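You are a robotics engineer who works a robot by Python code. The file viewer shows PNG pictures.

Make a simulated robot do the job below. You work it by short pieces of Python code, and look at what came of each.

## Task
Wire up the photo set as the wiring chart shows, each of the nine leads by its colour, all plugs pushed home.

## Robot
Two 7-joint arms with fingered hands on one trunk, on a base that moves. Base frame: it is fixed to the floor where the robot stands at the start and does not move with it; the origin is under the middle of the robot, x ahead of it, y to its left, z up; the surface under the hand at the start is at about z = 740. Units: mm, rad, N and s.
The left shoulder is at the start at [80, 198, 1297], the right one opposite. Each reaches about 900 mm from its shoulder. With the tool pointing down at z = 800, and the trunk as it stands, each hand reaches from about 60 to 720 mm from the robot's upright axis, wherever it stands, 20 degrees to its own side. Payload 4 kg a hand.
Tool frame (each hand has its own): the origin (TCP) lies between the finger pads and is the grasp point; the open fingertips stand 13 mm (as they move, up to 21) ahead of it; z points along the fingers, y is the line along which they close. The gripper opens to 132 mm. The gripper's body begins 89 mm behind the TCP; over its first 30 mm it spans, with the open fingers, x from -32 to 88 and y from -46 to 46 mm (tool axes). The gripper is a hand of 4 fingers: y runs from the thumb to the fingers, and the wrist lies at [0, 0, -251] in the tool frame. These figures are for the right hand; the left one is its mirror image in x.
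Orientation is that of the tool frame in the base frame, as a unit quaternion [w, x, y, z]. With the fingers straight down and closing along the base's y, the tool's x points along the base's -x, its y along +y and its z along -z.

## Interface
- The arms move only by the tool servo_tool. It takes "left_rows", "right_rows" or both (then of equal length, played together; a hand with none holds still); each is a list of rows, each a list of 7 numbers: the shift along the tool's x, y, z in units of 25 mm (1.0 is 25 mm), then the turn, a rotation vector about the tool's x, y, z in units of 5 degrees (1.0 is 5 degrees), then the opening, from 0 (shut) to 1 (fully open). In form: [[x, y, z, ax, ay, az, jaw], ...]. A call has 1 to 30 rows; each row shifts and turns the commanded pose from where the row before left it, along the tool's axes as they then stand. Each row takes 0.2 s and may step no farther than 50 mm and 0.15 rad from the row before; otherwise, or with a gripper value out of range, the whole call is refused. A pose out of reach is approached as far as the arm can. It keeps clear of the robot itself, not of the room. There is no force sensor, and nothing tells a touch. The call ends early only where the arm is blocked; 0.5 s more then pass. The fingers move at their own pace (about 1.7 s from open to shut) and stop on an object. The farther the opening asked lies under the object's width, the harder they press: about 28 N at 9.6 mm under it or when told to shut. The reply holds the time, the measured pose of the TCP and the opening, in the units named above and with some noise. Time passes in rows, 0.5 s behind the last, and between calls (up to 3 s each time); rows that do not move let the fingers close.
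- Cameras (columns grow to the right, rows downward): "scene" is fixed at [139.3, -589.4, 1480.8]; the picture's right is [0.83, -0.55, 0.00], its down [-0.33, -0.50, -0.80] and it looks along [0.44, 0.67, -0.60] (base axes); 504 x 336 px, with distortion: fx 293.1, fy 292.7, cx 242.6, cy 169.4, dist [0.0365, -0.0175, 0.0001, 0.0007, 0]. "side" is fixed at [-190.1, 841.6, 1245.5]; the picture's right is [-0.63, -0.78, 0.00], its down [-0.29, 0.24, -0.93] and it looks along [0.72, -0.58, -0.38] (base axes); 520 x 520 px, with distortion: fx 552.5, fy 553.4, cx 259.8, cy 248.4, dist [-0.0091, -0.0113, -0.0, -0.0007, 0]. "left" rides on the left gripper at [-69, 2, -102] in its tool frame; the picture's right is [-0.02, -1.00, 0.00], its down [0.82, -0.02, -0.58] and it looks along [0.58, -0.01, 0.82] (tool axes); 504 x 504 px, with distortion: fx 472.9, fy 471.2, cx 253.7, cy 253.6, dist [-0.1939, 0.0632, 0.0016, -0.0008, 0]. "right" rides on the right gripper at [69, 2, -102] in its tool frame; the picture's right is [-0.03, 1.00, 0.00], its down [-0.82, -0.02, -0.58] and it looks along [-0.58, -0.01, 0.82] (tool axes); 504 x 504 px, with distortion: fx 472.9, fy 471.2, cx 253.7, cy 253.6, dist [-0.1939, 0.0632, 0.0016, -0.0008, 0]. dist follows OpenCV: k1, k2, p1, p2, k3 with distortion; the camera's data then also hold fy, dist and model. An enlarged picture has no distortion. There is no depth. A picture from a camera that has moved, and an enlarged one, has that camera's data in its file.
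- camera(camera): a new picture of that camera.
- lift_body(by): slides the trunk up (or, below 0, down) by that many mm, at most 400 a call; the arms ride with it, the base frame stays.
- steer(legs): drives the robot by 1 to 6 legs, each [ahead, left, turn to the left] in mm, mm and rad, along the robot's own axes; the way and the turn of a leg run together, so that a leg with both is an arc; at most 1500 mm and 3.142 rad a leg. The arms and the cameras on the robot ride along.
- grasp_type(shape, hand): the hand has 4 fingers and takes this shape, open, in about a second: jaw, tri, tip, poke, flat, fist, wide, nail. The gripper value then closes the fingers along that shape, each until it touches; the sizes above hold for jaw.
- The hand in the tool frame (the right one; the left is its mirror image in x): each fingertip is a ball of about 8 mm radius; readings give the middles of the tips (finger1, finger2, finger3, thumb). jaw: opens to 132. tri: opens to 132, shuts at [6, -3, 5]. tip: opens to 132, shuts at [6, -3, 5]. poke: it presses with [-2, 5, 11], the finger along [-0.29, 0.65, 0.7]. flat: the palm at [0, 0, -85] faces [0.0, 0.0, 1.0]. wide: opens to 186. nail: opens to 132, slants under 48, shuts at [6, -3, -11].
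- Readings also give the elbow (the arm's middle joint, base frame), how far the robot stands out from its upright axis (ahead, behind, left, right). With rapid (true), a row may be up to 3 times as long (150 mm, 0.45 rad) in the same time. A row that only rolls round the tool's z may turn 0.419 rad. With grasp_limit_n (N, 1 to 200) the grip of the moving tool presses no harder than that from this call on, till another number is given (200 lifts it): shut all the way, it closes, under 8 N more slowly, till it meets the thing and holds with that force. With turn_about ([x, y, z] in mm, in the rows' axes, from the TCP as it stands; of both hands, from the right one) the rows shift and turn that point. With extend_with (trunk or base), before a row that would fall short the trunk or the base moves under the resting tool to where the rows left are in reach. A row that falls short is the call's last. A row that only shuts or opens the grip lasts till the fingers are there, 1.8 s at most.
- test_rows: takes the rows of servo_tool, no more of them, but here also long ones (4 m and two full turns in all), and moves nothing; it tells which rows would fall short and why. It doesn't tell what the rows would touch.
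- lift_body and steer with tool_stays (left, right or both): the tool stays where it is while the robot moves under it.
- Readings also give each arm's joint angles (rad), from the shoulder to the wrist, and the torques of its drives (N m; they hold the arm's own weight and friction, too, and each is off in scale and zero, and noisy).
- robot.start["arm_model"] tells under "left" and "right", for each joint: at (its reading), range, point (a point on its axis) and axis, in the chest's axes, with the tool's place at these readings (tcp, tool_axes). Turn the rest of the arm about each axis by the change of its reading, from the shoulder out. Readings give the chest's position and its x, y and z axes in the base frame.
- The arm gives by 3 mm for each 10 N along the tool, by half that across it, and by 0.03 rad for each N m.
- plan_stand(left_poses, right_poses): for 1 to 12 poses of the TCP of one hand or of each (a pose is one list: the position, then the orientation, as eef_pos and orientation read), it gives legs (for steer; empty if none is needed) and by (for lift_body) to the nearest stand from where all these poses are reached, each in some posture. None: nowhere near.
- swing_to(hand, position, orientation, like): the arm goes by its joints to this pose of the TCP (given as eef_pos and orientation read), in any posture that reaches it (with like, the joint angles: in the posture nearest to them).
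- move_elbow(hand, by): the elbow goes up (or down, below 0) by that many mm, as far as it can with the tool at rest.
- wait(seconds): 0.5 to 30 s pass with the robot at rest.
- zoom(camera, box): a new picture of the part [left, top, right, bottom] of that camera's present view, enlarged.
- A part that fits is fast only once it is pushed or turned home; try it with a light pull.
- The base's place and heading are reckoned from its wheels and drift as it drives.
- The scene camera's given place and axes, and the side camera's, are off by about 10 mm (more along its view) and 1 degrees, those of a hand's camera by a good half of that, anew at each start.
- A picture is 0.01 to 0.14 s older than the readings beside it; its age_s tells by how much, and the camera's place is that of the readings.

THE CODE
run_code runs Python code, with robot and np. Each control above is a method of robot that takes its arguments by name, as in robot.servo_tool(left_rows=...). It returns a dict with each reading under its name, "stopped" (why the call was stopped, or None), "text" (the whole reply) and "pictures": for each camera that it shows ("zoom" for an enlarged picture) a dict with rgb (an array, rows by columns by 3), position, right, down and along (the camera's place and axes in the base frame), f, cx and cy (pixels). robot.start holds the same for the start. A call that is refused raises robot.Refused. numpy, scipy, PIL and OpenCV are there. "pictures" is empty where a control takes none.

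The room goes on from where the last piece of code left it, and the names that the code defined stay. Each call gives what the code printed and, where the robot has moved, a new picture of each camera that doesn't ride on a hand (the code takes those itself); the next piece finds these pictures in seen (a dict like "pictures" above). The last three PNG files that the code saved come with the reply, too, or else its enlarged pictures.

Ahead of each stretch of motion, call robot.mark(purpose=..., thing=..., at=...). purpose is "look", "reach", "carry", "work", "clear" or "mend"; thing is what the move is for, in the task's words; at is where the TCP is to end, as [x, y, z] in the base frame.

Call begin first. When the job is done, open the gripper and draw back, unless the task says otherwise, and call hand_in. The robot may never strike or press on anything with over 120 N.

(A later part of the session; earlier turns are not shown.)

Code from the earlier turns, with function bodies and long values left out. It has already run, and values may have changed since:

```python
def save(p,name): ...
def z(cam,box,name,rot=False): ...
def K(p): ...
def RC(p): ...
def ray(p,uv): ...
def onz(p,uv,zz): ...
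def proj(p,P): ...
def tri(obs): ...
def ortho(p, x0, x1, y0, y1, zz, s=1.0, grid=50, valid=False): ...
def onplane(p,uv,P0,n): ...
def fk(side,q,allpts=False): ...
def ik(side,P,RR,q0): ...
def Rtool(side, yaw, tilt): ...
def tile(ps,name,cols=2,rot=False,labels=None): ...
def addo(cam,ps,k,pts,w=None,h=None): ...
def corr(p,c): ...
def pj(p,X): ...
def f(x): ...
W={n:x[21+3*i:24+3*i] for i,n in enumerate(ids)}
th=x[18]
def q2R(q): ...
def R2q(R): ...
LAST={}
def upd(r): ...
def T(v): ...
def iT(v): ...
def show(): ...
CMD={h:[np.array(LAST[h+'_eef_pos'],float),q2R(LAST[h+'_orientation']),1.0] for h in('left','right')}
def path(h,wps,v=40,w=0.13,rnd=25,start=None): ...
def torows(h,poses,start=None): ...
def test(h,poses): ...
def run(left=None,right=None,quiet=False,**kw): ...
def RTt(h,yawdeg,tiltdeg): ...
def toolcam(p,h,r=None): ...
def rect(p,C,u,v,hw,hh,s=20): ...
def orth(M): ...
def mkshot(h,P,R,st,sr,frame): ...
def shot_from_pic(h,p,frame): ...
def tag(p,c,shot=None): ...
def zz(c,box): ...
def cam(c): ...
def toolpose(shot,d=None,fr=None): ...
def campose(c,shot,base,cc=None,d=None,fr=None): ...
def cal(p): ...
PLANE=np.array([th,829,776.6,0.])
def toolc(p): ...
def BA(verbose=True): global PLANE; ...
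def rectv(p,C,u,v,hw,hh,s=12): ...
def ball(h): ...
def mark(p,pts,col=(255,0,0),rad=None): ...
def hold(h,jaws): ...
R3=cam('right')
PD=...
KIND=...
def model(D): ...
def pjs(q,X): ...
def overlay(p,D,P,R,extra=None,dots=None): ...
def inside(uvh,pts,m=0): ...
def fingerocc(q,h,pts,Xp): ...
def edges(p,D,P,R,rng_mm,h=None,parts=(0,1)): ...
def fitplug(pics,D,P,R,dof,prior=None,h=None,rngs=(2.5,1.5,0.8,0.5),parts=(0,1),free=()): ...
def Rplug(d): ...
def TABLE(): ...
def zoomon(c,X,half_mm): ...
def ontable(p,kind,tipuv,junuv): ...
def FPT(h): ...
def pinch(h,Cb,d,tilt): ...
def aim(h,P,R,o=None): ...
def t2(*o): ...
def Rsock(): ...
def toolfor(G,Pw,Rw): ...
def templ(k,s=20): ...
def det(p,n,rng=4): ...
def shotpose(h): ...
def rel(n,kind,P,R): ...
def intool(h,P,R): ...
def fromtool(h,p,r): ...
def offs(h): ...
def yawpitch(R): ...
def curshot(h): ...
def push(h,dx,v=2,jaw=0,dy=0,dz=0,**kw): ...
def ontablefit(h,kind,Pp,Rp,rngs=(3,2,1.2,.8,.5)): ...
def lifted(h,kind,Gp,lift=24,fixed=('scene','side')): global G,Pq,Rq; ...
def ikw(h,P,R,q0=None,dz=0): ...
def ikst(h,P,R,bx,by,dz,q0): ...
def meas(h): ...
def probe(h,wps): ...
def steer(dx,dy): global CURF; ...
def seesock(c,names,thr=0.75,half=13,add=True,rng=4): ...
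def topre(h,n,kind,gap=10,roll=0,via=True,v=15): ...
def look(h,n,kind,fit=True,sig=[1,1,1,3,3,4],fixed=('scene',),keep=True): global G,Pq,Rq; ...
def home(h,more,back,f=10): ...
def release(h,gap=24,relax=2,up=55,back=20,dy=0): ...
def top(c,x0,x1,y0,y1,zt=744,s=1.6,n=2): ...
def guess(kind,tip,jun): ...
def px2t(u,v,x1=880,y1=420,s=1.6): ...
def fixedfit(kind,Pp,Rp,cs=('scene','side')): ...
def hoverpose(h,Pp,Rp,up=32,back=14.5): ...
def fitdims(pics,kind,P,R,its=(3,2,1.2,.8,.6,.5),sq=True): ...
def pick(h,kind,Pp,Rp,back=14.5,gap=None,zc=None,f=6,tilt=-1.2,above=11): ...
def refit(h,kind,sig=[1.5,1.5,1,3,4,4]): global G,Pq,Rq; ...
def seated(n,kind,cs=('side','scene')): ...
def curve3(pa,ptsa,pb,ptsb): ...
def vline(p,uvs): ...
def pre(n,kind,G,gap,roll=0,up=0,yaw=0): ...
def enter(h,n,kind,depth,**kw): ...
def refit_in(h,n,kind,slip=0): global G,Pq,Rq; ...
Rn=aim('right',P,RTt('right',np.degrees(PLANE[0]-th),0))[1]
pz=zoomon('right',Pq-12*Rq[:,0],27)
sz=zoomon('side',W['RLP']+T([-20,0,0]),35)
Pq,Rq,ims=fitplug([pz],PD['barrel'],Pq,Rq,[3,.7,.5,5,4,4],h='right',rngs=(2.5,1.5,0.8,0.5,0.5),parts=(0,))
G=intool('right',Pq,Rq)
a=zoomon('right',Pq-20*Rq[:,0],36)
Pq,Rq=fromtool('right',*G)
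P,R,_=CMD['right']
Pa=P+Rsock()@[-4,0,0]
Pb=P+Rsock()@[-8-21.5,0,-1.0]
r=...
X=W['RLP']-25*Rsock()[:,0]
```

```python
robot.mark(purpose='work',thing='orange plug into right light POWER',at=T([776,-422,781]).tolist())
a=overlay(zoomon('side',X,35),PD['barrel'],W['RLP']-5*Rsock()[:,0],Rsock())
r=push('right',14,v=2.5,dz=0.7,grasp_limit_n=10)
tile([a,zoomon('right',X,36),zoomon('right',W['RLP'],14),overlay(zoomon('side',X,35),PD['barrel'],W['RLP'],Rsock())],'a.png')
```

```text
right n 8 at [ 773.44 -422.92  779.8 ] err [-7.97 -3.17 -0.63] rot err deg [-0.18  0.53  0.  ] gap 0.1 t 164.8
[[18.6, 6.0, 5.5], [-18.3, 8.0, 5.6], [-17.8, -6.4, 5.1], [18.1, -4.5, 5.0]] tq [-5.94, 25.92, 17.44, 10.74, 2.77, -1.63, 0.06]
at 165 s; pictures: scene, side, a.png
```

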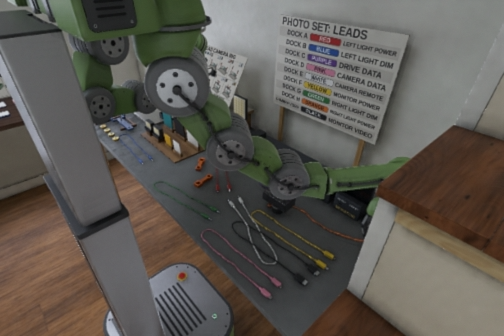

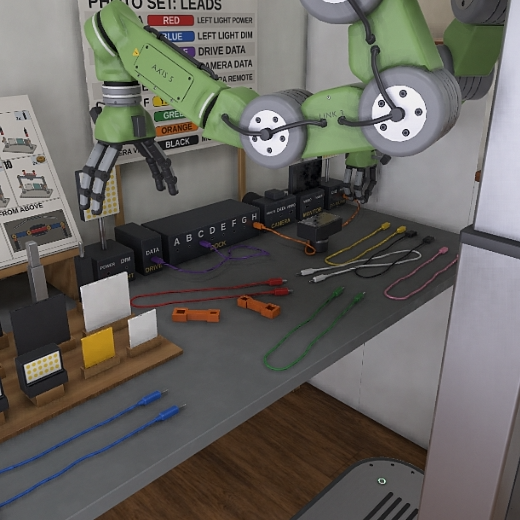

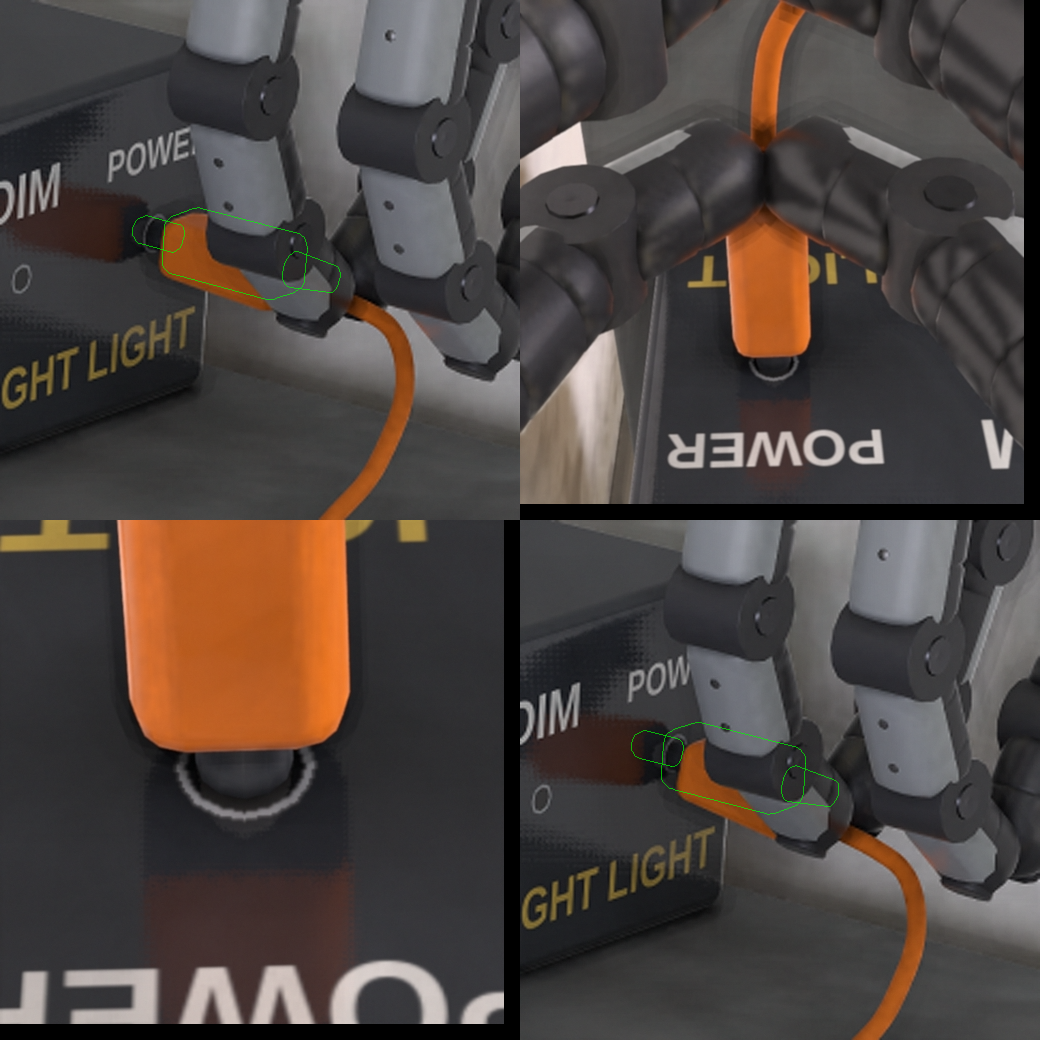

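```python
r=push('right',-9,v=3,dz=3.3)
seesock('side',['RLD','MP','MV'])
sz=zoomon('side',X,28)
tile([overlay(sz,PD['barrel'],W['RLP']-4.5*Rsock()[:,0],Rsock(),[W['RLP'],W['RLD']]),zoomon('right',X,36),zoomon('right',W['RLP'],14)],'a.png',cols=3)
```

```text
right n 5 at [ 772.   -421.35  785.5 ] err [-0.41 -1.64  1.77] rot err deg [-0.32  0.08  0.23] gap 0.1 t 169.7
[[18.6, 6.0, 5.5], [-18.3, 8.0, 5.6], [-17.8, -6.4, 5.1], [18.1, -4.5, 5.0]] tq [-1.0, 18.58, 13.0, 7.79, 0.51, -0.16, -0.03]
side sockets score(dy,dz): RLD:0.91(0.1,-0.1) MP:0.94(0.3,0.1) MV:0.95(0.2,-0.0)
at 170 s; pictures: scene, side, a.png
```

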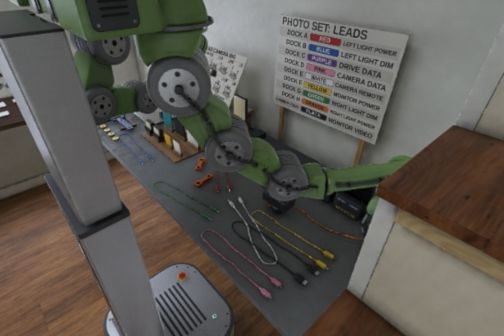

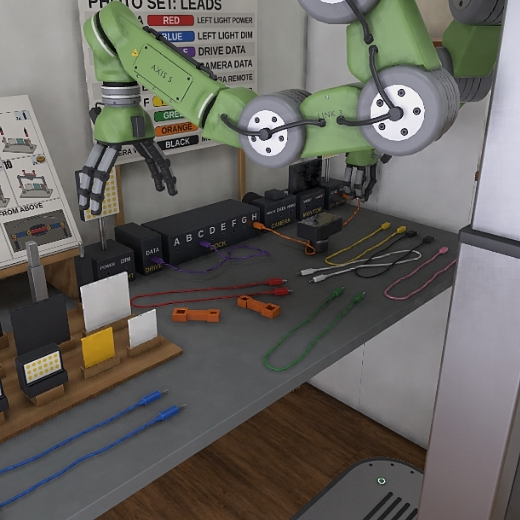

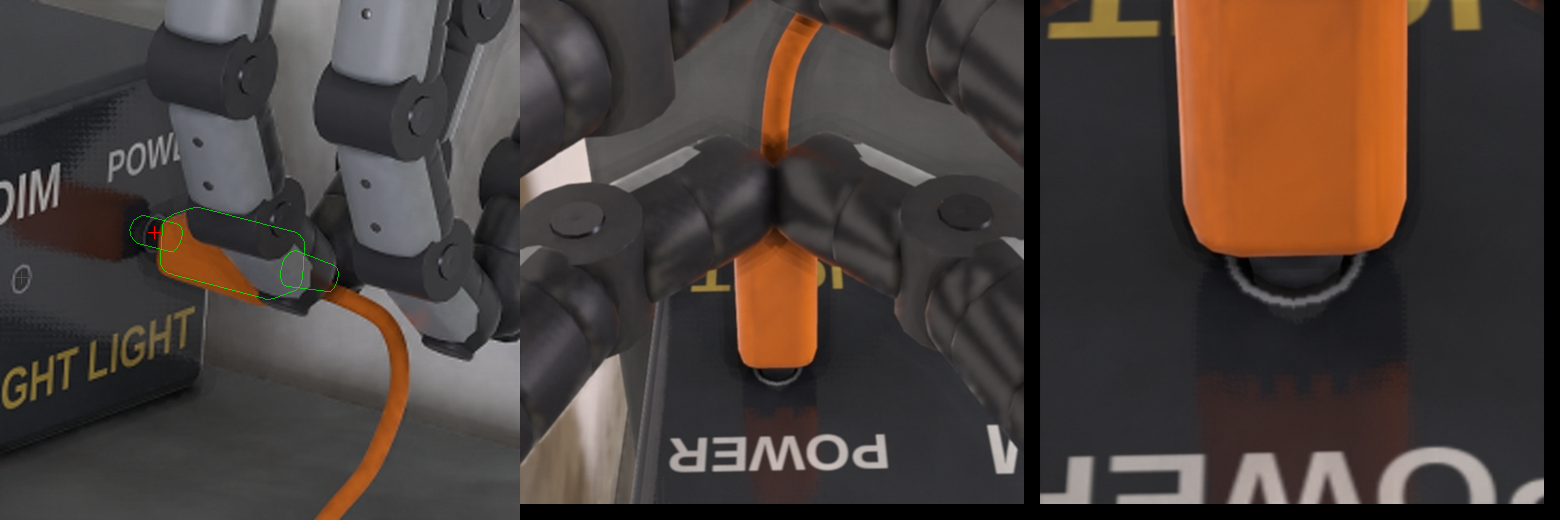

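```python
r=push('right',2,v=2,dz=0.9)
r=push('right',8,v=2,dz=0.5)
sz=zoomon('side',X,28)
tile([overlay(sz,PD['barrel'],W['RLP'],Rsock(),[W['RLP'],W['RLD']]),zoomon('right',X,36),zoomon('right',W['RLP'],14)],'a.png',cols=3)
```

```text
right n 2 at [ 772.55 -422.82  785.6 ] err [-1.87 -3.1   0.97] rot err deg [-0.21  0.08  0.11] gap 0.1 t 170.6
[[18.6, 6.0, 5.5], [-18.3, 8.0, 5.6], [-17.8, -6.4, 5.1], [18.1, -4.5, 5.0]] tq [-1.24, 20.35, 13.01, 7.47, 0.82, -0.5, 0.0]
right n 6 at [ 777.84 -422.29  786.8 ] err [-4.58 -2.54  1.67] rot err deg [-0.07  0.41 -0.11] gap 0.1 t 172.1
[[18.6, 6.0, 5.5], [-18.3, 8.0, 5.6], [-17.8, -6.4, 5.1], [18.1, -4.5, 5.0]] tq [-3.49, 22.67, 14.46, 8.72, 1.54, -1.1, 0.09]
at 172 s; pictures: scene, side, a.png
```

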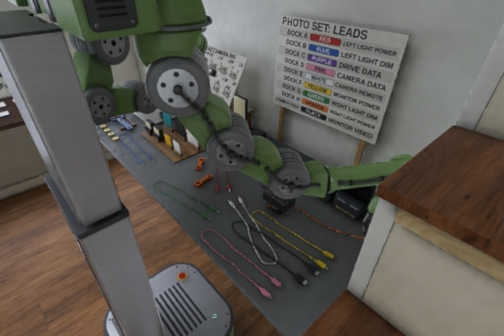

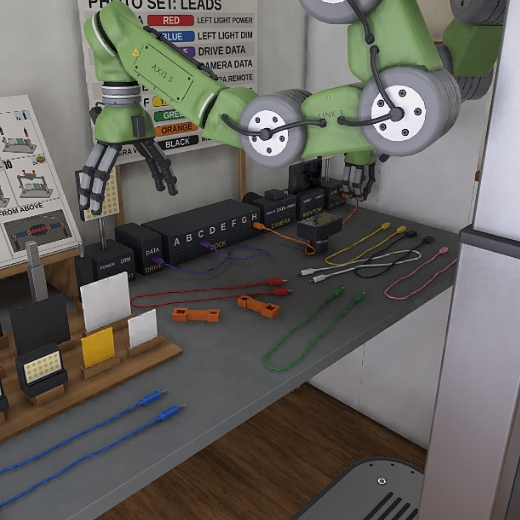

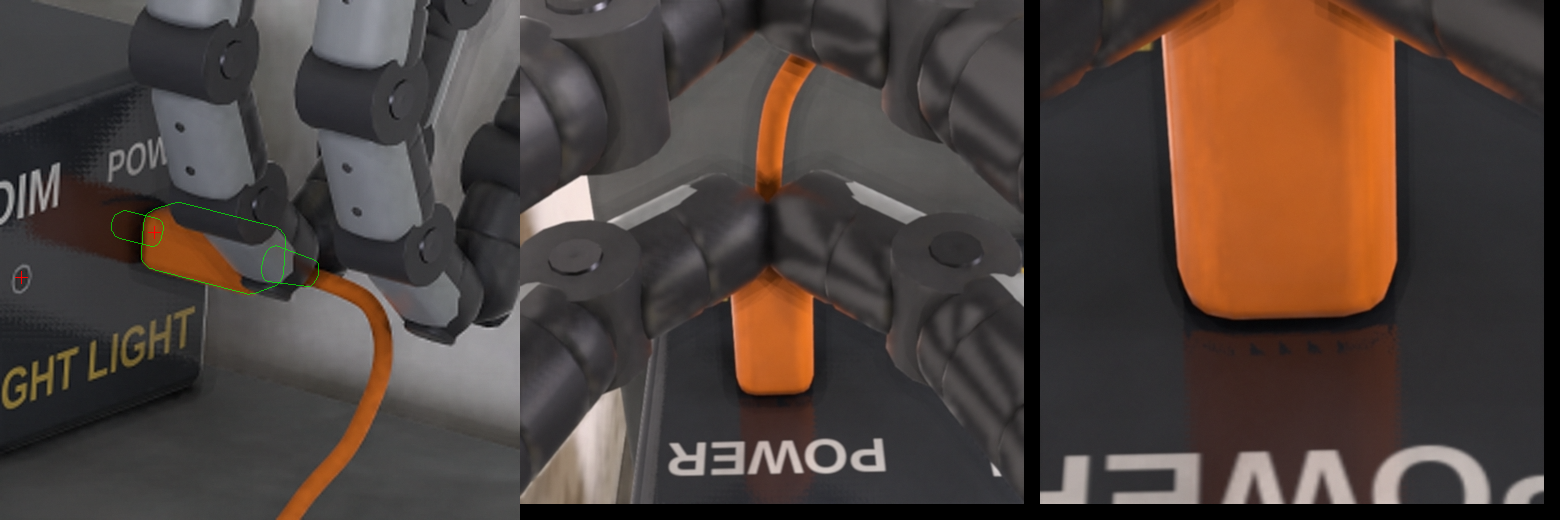

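```python
r=push('right',-8,v=3)
a=zoomon('right',W['RLP'],14)
r=release('right',gap=18,relax=1,up=55,back=10,dy=50)
tile([a]+seated('RLP','barrel',('side',)),'a.png')
top('scene',360,880,-460,420).save('b.png')
```

```text
right n 5 at [ 776.25 -422.12  787.4 ] err [ 1.83 -2.4   2.27] rot err deg [-0.45 -0.14  0.11] gap 0.1 t 173.5
[[18.6, 6.0, 5.5], [-17.9, 5.9, 4.8], [-17.4, -4.2, 4.7], [18.1, -4.5, 5.0]] tq [0.58, 15.6, 10.92, 6.15, -0.12, 0.09, -0.02]
right n 9 at [ 765.22 -371.73  842.7 ] err [ 0.22 -1.72  2.57] rot err deg [-0.56 -0.13 -0.  ] gap 19.0 t 175.7
at 176 s; pictures: scene, side, a.png, b.png
```

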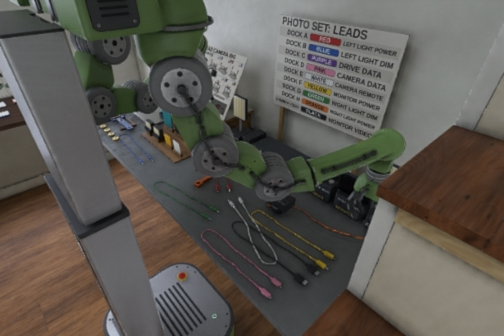

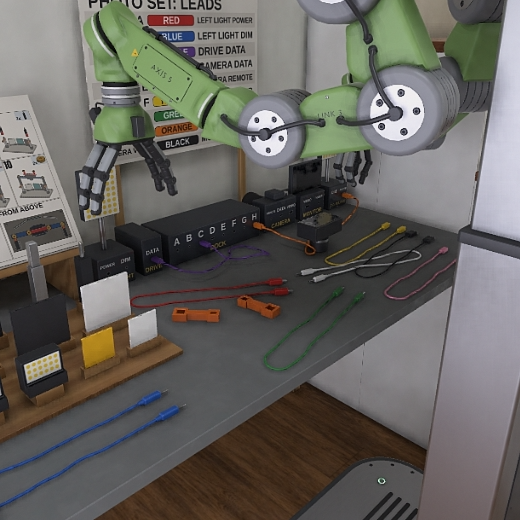

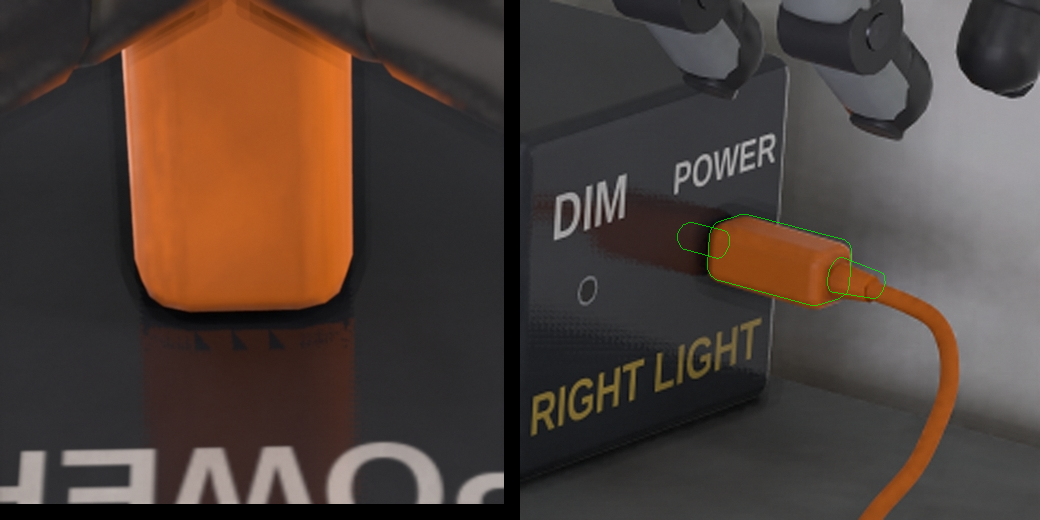

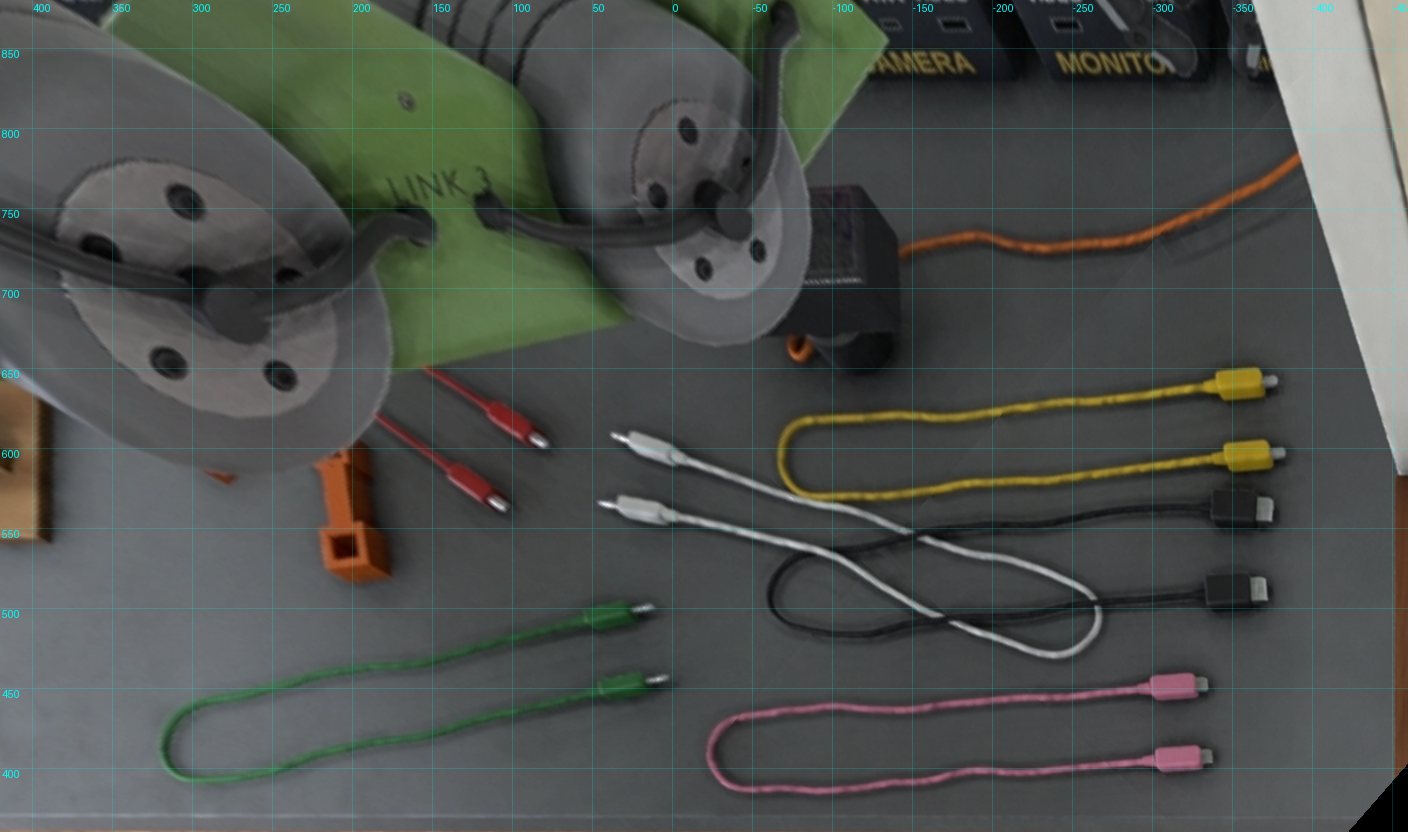

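```python
tc=toolc(R3); print('held joints',[onplane(tc,uv,[xx,0,0],np.array([1.,0,0])) for uv,xx in(((119,310),-8),((368,306),-8),((106,186),28),((353,178),28))])
Pp,Rp=guess('usb',px2t(1212,757),px2t(1143,760)); Pp,Rp,ims=fixedfit('usb',Pp,Rp,cs=('scene',))
robot.mark(purpose='reach',thing='pink lead, first plug',at=T([405,-300,737]).tolist())
r=steer(-8,82)
r=upd(robot.grasp_type(shape='nail',hand='right')); CMD['right'][2]=1
P,R=aim('right',*hoverpose('right',Pp,Rp,up=30))
wp=[(T([600,-300,850]),RTt('right',-45,0),44/132),(P+T([10,0,45]),R,25/132,35),(P,R,25/132,15)]
ps=path('right',wp); t=robot.test_rows(right_rows=torows('right',ps+[(P+[0,0,-32],R,.2)]))['text']; print(t); tile(ims,'a.png')
```

```text
held joints [array([ -8.  , -33.18, -19.7 ]), array([ -8.  ,  32.4 , -19.87]), array([ 28.  , -29.71, -18.77]), array([ 28.  ,  25.25, -17.69])]
fit d [ 0.82  0.21 -0.    0.    0.    1.59] sd [0.13 0.12 0.01 0.01 0.01 0.45] n [112] medres 0.56
plug [ 406.8  -330.73  744.58] yaw -85.7 nosedown 0.0 roll 0.0
base [245.28 155.92] heading 0.112 stopped None err [array([-2.23,  4.28, -0.  ]), array([0.73, 6.04, 3.67])]
every row is in reach
right fingertips at the last pose, as now bent (base frame): [[502.0, -222.0, 729.0], [509.0, -258.0, 729.0], [365.0, -283.0, 729.0], [358.0, -247.0, 729.0]]
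at 178 s; pictures: scene, side, a.png
```

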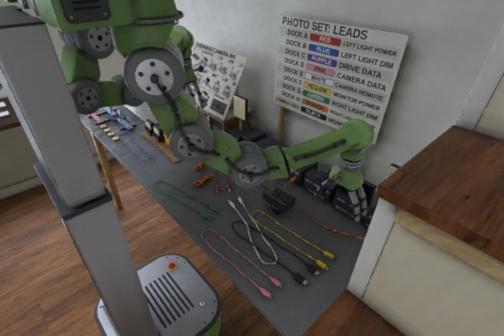

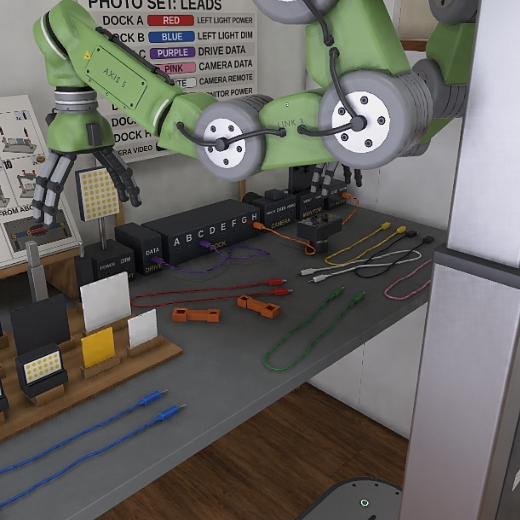

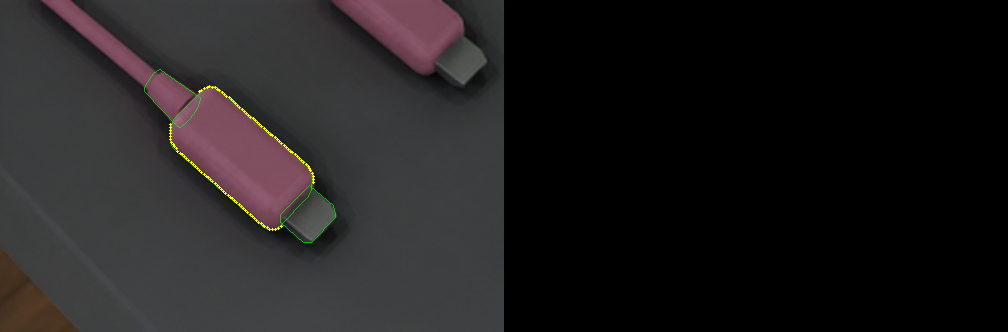

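```python
r=run(right=ps,grasp_limit_n=6); print(r['right_joint angles'],r['right_elbow'])
Pp,Rp,ims=ontablefit('right','usb',Pp,Rp,rngs=(7,5,3,2,1.2,.8,.5)); tile(ims+[cam('right')],'a.png')
```

```text
right n 17 at [ 403.07 -297.98  768.3 ] err [0.05 1.99 3.97] rot err deg [-0.41 -0.06  0.13] gap 23.5 t 182.2
[1.288, -0.391, 0.344, 1.878, 2.292, 2.313, 0.941] [317.9, 28.7, 974.9]
fit d [ 0.99 -0.85  0.   -0.    0.   -0.19] sd [0.07 0.06 0.01 0.01 0.01 0.22] n [158] medres 0.46
plug [ 406.02 -331.79  744.58] yaw -85.9 nosedown 0.0 roll 0.0
at 182 s; pictures: scene, side, a.png
```

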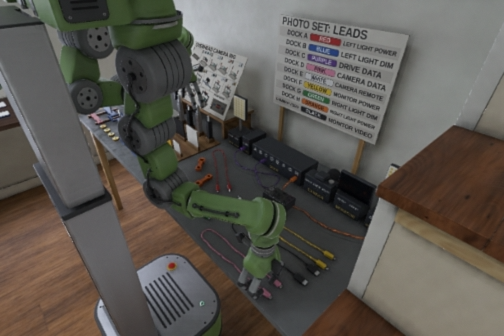

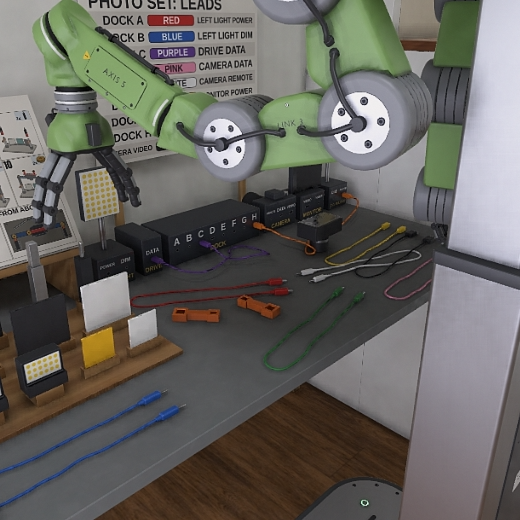

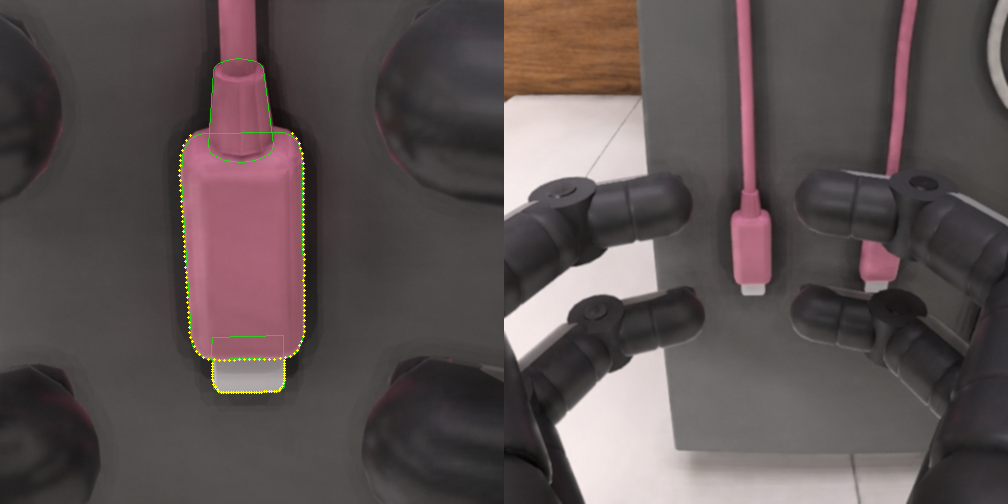

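```python
PD['usb']['L']=27.5
def pick(h,kind,Pp,Rp,back=15,gap=None,press=1.4,f=6,tilt=-1.0,above=11,zoff=None):
    D=PD[kind]; gap=(gap or D['Wd']+12)/132; nail=LAST[h+'_shape']=='nail'; zt=747.6 if nail else 749.4
    Cb=Pp-back*Rp[:,0]; Cb[2]=zt-press
    Pw,Rw=pinch(h,Cb,Rp[:,0],tilt); P,R=aim(h,Pw,Rw)
    if zoff is not None: P[2]=Pw[2]-zoff
    r=run(**{h:path(h,[(P+[0,0,above],R,gap,12),(P,R,gap,6)])},grasp_limit_n=f); print(r[h+'_fingertips'],r[h+'_joint torques'],'ball z',ball(h)[2].round(1))
    a=zoomon(h,Pp-12*Rp[:,0],27)
    r=run(**{h:hold(h,[0,0,0,0])},quiet=True); print(r[h+'_fingertips'],r[h+'_joint torques'],'ball z',ball(h)[2].round(1))
    b=zoomon(h,Pp-20*Rp[:,0],36)
    Pw=Pw+[0,0,press]
    return (Rw.T@(Pp-Pw),Rw.T@Rp),[a,b]
Gp,ims=pick('right','usb',Pp,Rp,zoff=3.5); tile(ims,'b.png')
robot.mark(purpose='carry',thing='pink lead, first plug, to camera DATA',at=T([780,-159,769]).tolist())
lifted('right','usb',Gp,fixed=('scene',))
```

```text
right n 6 at [ 404.62 -298.55  738.7 ] err [1.33 0.66 7.28] rot err deg [-1.02 -0.71  0.08] gap 24.2 t 183.9
[[18.7, 20.3, -10.2], [-18.4, 19.6, -11.4], [-18.1, -20.5, -10.0], [18.0, -20.6, -11.4]] [0.4, 0.93, 3.5, 3.48, -0.11, -0.07, 0.05] ball z 749.3
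[[18.6, 5.1, -8.9], [-18.2, 17.9, -12.7], [-17.6, -8.1, -10.9], [18.0, -7.8, -9.8]] [0.26, 1.3, 3.34, 3.0, -0.52, -0.19, 0.09] ball z 750.4
right n 5 at [ 402.12 -297.48  758.3 ] err [-1.17  1.74  2.88] rot err deg [-0.44 -0.15  0.09] gap 1.1 t 187.4
[[18.6, 5.1, -8.9], [-18.2, 17.6, -12.6], [-17.9, -7.5, -10.6], [18.0, -7.8, -9.8]]
fit d [ 0.48  1.75  0.7  -0.84 -0.28 -4.4 ] sd [0.85 0.44 0.76 2.55 2.82 1.12] n [28] medres 0.44
in tool [-33.51   1.75  -9.55] expected [-33.05   0.    -8.85] turn [-0.84 -0.28 -4.4 ]
at 188 s; pictures: scene, side, b.png, a.png
```

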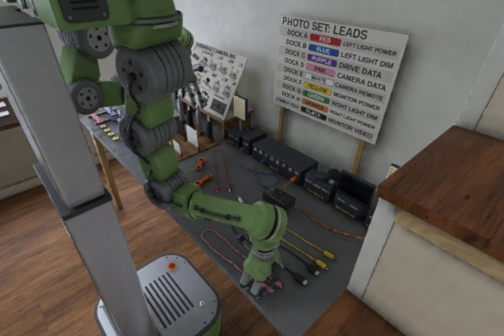

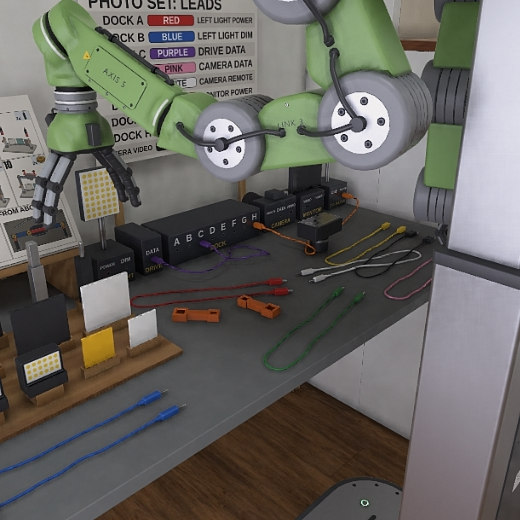

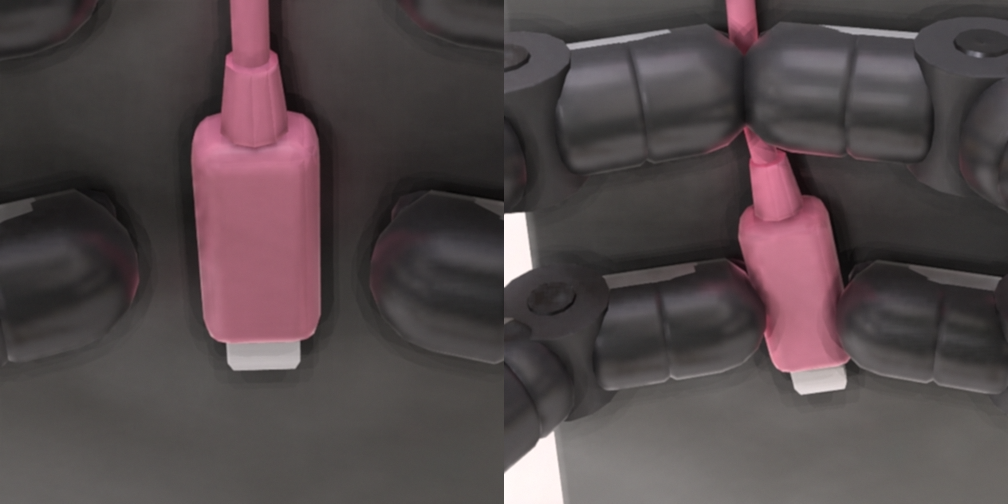

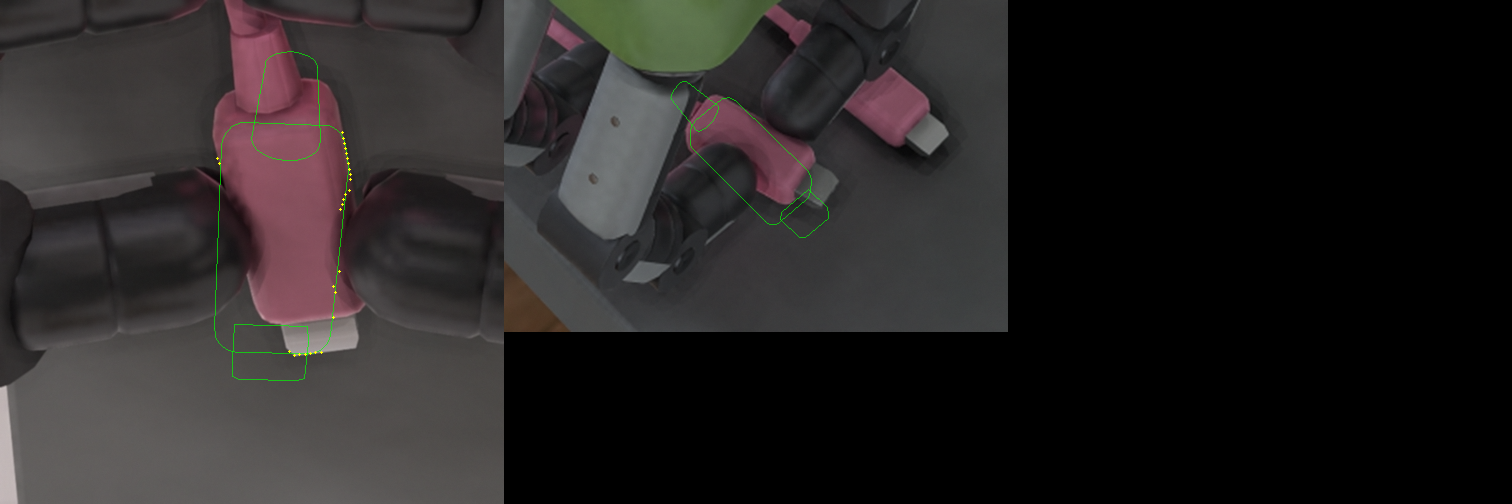

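```python
robot.mark(purpose='mend',thing='pink lead, first plug',at=T([405,-297,738]).tolist())
P,R,_=CMD['right']; Pd=P-[0,0,18.5]
r=run(right=path('right',[(Pd,R,0,8)])+[(Pd,R,26/132)]*3)
a=cam('right'); print(r['right_joint torques'],r['right_fingertips']); save(a,'a.png')
```

```text
right n 7 at [ 403.11 -296.68  739.3 ] err [-0.18  2.53  2.38] rot err deg [-0.36 -0.23  0.08] gap 26.2 t 190.9
[-0.49, 4.15, 6.92, 6.53, -0.06, 0.04, 0.07] [[17.8, 21.5, -10.7], [-18.4, 21.2, -10.1], [-19.4, -22.1, -10.5], [18.0, -20.6, -11.3]]
at 191 s; pictures: scene, side, a.png
```

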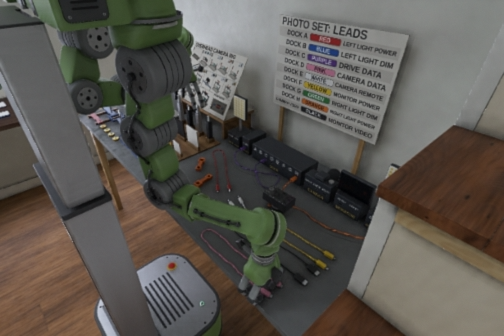

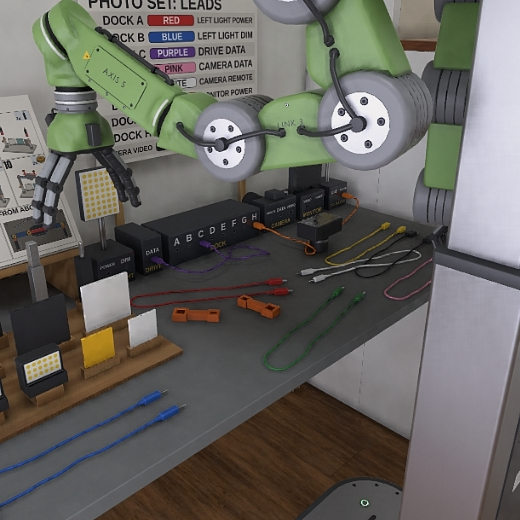

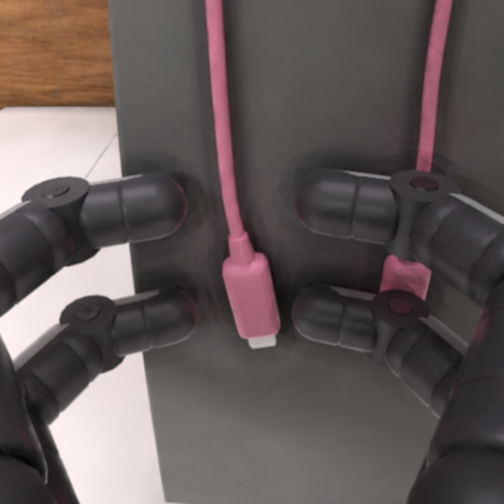

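```python
def ontablefit(h,kind,Pp,Rp,rngs=(3,2,1.2,.8,.5),zs=1.5):
    pz=zoomon(h,Pp-12*Rp[:,0],28); Pp=Pp.copy(); Pp[2]=TABLE()+PD[kind]['H']/2
    Pp,Rp,ims=fitplug([pz],PD[kind],Pp,Rp,[5,5,.01,.01,.01,6],h=h,rngs=rngs)
    Pp,Rp,ims=fitplug([pz],PD[kind],Pp,Rp,[3,3,zs,.01,.01,3],h=h,rngs=(.8,.5,.5))
    print('plug',iT(Pp),yawpitch(Rp),'bench seems at',(Pp[2]-PD[kind]['H']/2).round(1)); return Pp,Rp,ims
Pp,Rp=ontable(a,'usb',(263,346),(238,234)); Pp,Rp,ims=ontablefit('right','usb',Pp,Rp)
print('p1 body rear corners',iT(onz(cal(a),(388,262),746)),iT(onz(cal(a),(431,268),746)),'ball',iT(ball('right')))
tile(ims+[zoomon('scene',Pp+T([25,10,0]),50)],'a.png')
```

```text
fit d [-0.47  0.13 -0.   -0.    0.    0.29] sd [0.07 0.06 0.01 0.01 0.01 0.23] n [155] medres 0.28
fit d [ 1.39 -0.17 -1.42  0.    0.    0.2 ] sd [0.34 0.07 0.37 0.01 0.01 0.21] n [162] medres 0.19
plug [ 409.6  -328.75  743.17] yaw -77.0 nosedown 0.0 roll -0.0 bench seems at 738.7
p1 body rear corners [ 443.91 -299.04  746.  ] [ 457.16 -300.62  746.  ] ball [ 404.34 -317.2   749.25]
at 191 s; pictures: a.png
```

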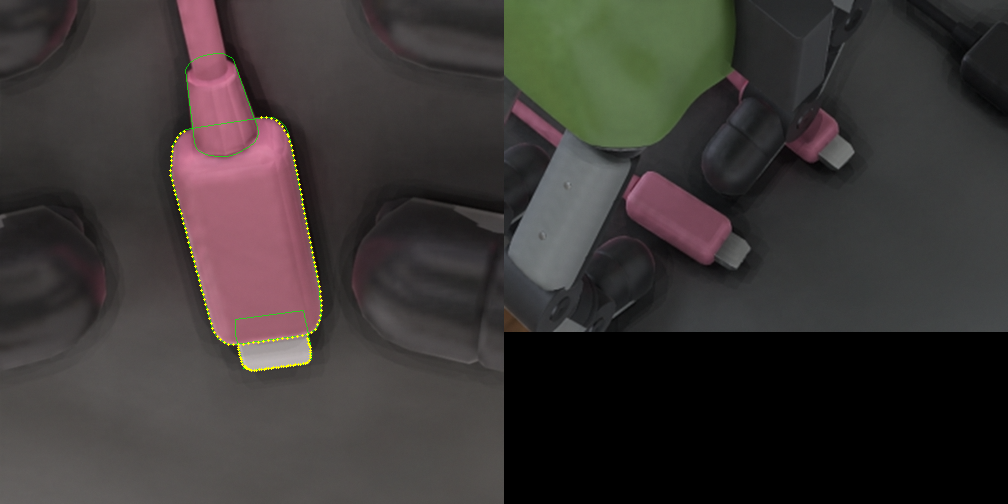

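```python
import inspect
print(PD); print(KIND); print(FPT('right'),FPT('left'))
```

```text
{'usb': {'L': 27.5, 'Wd': 13.0, 'H': 9.0, 'r': 2.5, 'ml': 7.0, 'mw': 8.4, 'mh': 2.6, 'round': False}, 'hdmi': {'L': 26.0, 'Wd': 21.0, 'H': 11.0, 'r': 2.5, 'ml': 10.0, 'mw': 14.0, 'mh': 4.5, 'round': False}, 'barrel': {'L': 28.0, 'Wd': 12.0, 'H': 12.0, 'r': 3.0, 'ml': 9.0, 'mw': 5.5, 'mh': 5.5, 'round': True}, 'jack': {'L': 28.0, 'Wd': 10.0, 'H': 10.0, 'r': 2.6, 'ml': 14.0, 'mw': 3.5, 'mh': 3.5, 'round': True}}
{'purple': 'usb', 'pink': 'usb', 'black': 'hdmi', 'red': 'barrel', 'orange': 'barrel', 'yellow': 'barrel', 'blue': 'jack', 'green': 'jack', 'white': 'jack'}
[-18.    0.  -11.6] [ 18.    0.  -11.6]
at 191 s; pictures: none, as the robot has not moved
```

```python
show(); print(CMD['right'][0], iT(CMD['right'][0]), iT(Pp), yawpitch(Rp))
I=top('scene',360,880,-460,420); I.save('b.png')
p=cam('right'); pz=zoomon('right',Pp-12*Rp[:,0],40)
tile([p,overlay(pz,PD['usb'],Pp,Rp),zoomon('scene',Pp,70),zoomon('side',Pp,70)],'a.png',cols=2)
```

```text
left [683.71 453.7  974.3 ] x [-1.   -0.01 -0.  ] z [ 0.  0. -1.] gap 131.8 q [ 0.26 -0.5   1.63  0.94  1.31 -2.88  2.62]
right [ 403.11 -296.68  739.3 ] x [-0.07  1.    0.02] z [ 0.    0.02 -1.  ] gap 26.2 q [ 1.29 -0.35  0.28  1.82  2.37  2.21  1.  ]
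t 190.9 stopped None base [227.2, 181.2, 0.112] chest [227.2, 182.6, 1299.3]
[ 433.25 -253.9   736.92] [ 403.29 -299.21  736.92] [ 409.6  -328.75  743.17] yaw -77.0 nosedown 0.0 roll -0.0
at 191 s; pictures: b.png, a.png
```

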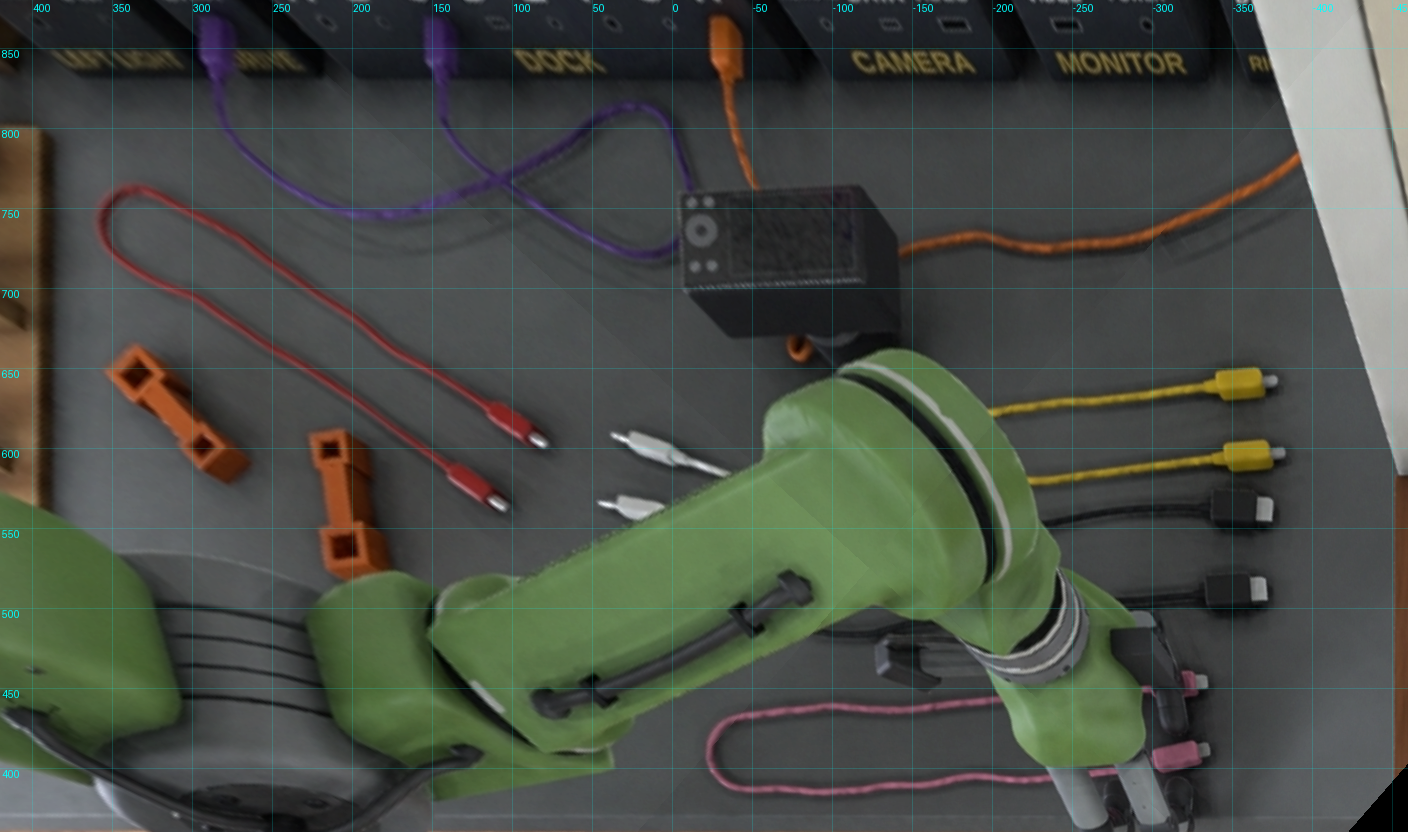

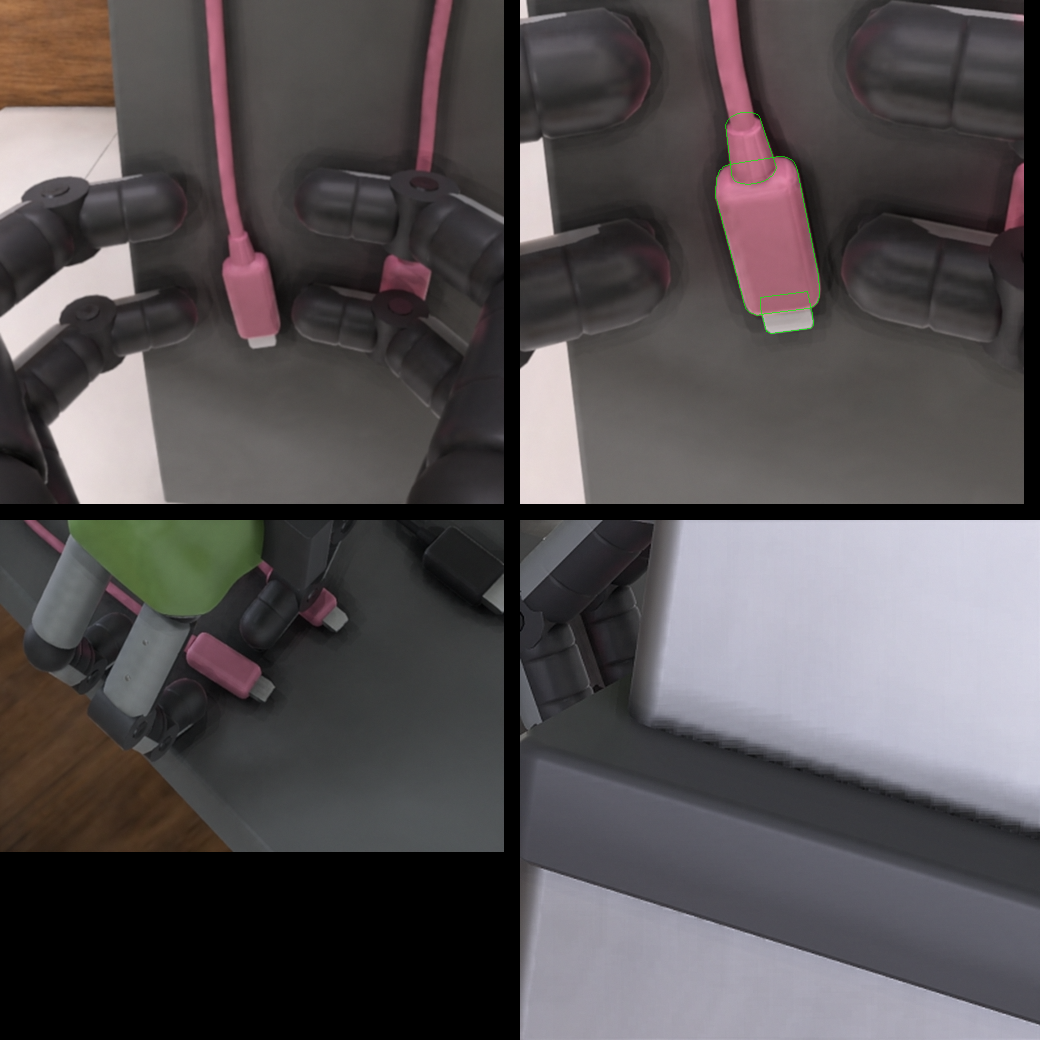

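```python
print(LAST['right_fingertips'],ball('right'),iT(ball('right')),LAST['right_joint torques'])
Pp,Rp,ims=ontablefit('right','usb',Pp,Rp)
print(intool('right',Pp,Rp)[0], offs('right')[0])
```

```text
[[17.8, 21.5, -10.7], [-18.4, 21.2, -10.1], [-19.4, -22.1, -10.5], [18.0, -20.6, -11.3]] [ 436.24 -271.66  749.25] [ 404.34 -317.2   749.25] [-0.49, 4.15, 6.92, 6.53, -0.06, 0.04, 0.07]
fit d [-1.4   0.18 -0.   -0.    0.   -0.16] sd [0.07 0.06 0.01 0.01 0.01 0.23] n [155] medres 0.32
fit d [ 1.37 -0.17 -1.39  0.    0.    0.17] sd [0.34 0.07 0.37 0.01 0.01 0.21] n [162] medres 0.15
plug [ 409.6  -328.71  743.19] yaw -77.0 nosedown 0.0 roll -0.0 bench seems at 738.7
[-30.85   4.    -4.44] [0.13 1.11 2.38]
at 191 s; pictures: 647_zoom.png
```

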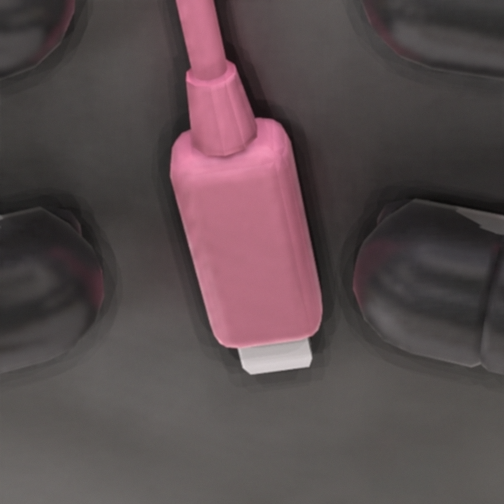

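```python
h='right'
Cb=Pp-15*Rp[:,0]; Cb[2]=746.4
Pw,Rw=pinch(h,Cb,Rp[:,0],-1.0); P,R=aim(h,Pw,Rw); print(iT(P),iT(CMD[h][0]))
robot.mark(purpose='mend',thing='near plug of the pink lead',at=Pw.tolist())
g=20/132
P1=P.copy(); P1[2]=CMD[h][0][2]
r=run(right=path(h,[(P1,R,g,4),(P,R,g,2)],w=0.06)+[(P,R,g)],grasp_limit_n=6); print(r[h+'_fingertips'],r[h+'_joint torques'],ball(h))
Pp,Rp,ims=ontablefit(h,'usb',Pp,Rp); print(intool(h,Pp,Rp)[0])
tile(ims+[zoomon(h,Pp-20*Rp[:,0],50),zoomon('scene',Pp,45)],'a.png',cols=3)
```

```text
[ 401.99 -297.43  732.73] [ 403.29 -299.21  736.92]
right n 8 at [ 401.31 -297.49  739.5 ] err [-0.67 -0.06  6.77] rot err deg [-0.59 -0.66  0.17] gap 20.0 t 192.5
[[18.0, 17.3, -10.4], [-18.7, 17.5, -11.2], [-18.4, -17.9, -11.2], [18.3, -18.1, -11.2]] [-0.67, 1.31, 4.04, 3.62, 0.65, 0.48, -0.12] [ 437.54 -271.53  750.48]
fit d [ 0.93 -1.07 -0.   -0.    0.   -0.83] sd [0.07 0.06 0.01 0.01 0.01 0.21] n [160] medres 0.31
fit d [ 0.06  0.   -0.06 -0.    0.   -0.01] sd [0.35 0.06 0.36 0.01 0.01 0.21] n [160] medres 0.32
plug [ 408.77 -329.92  744.52] yaw -77.8 nosedown 0.0 roll -0.0 bench seems at 740.0
[-31.71  -0.04  -5.4 ]
at 193 s; pictures: scene, side, a.png
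```

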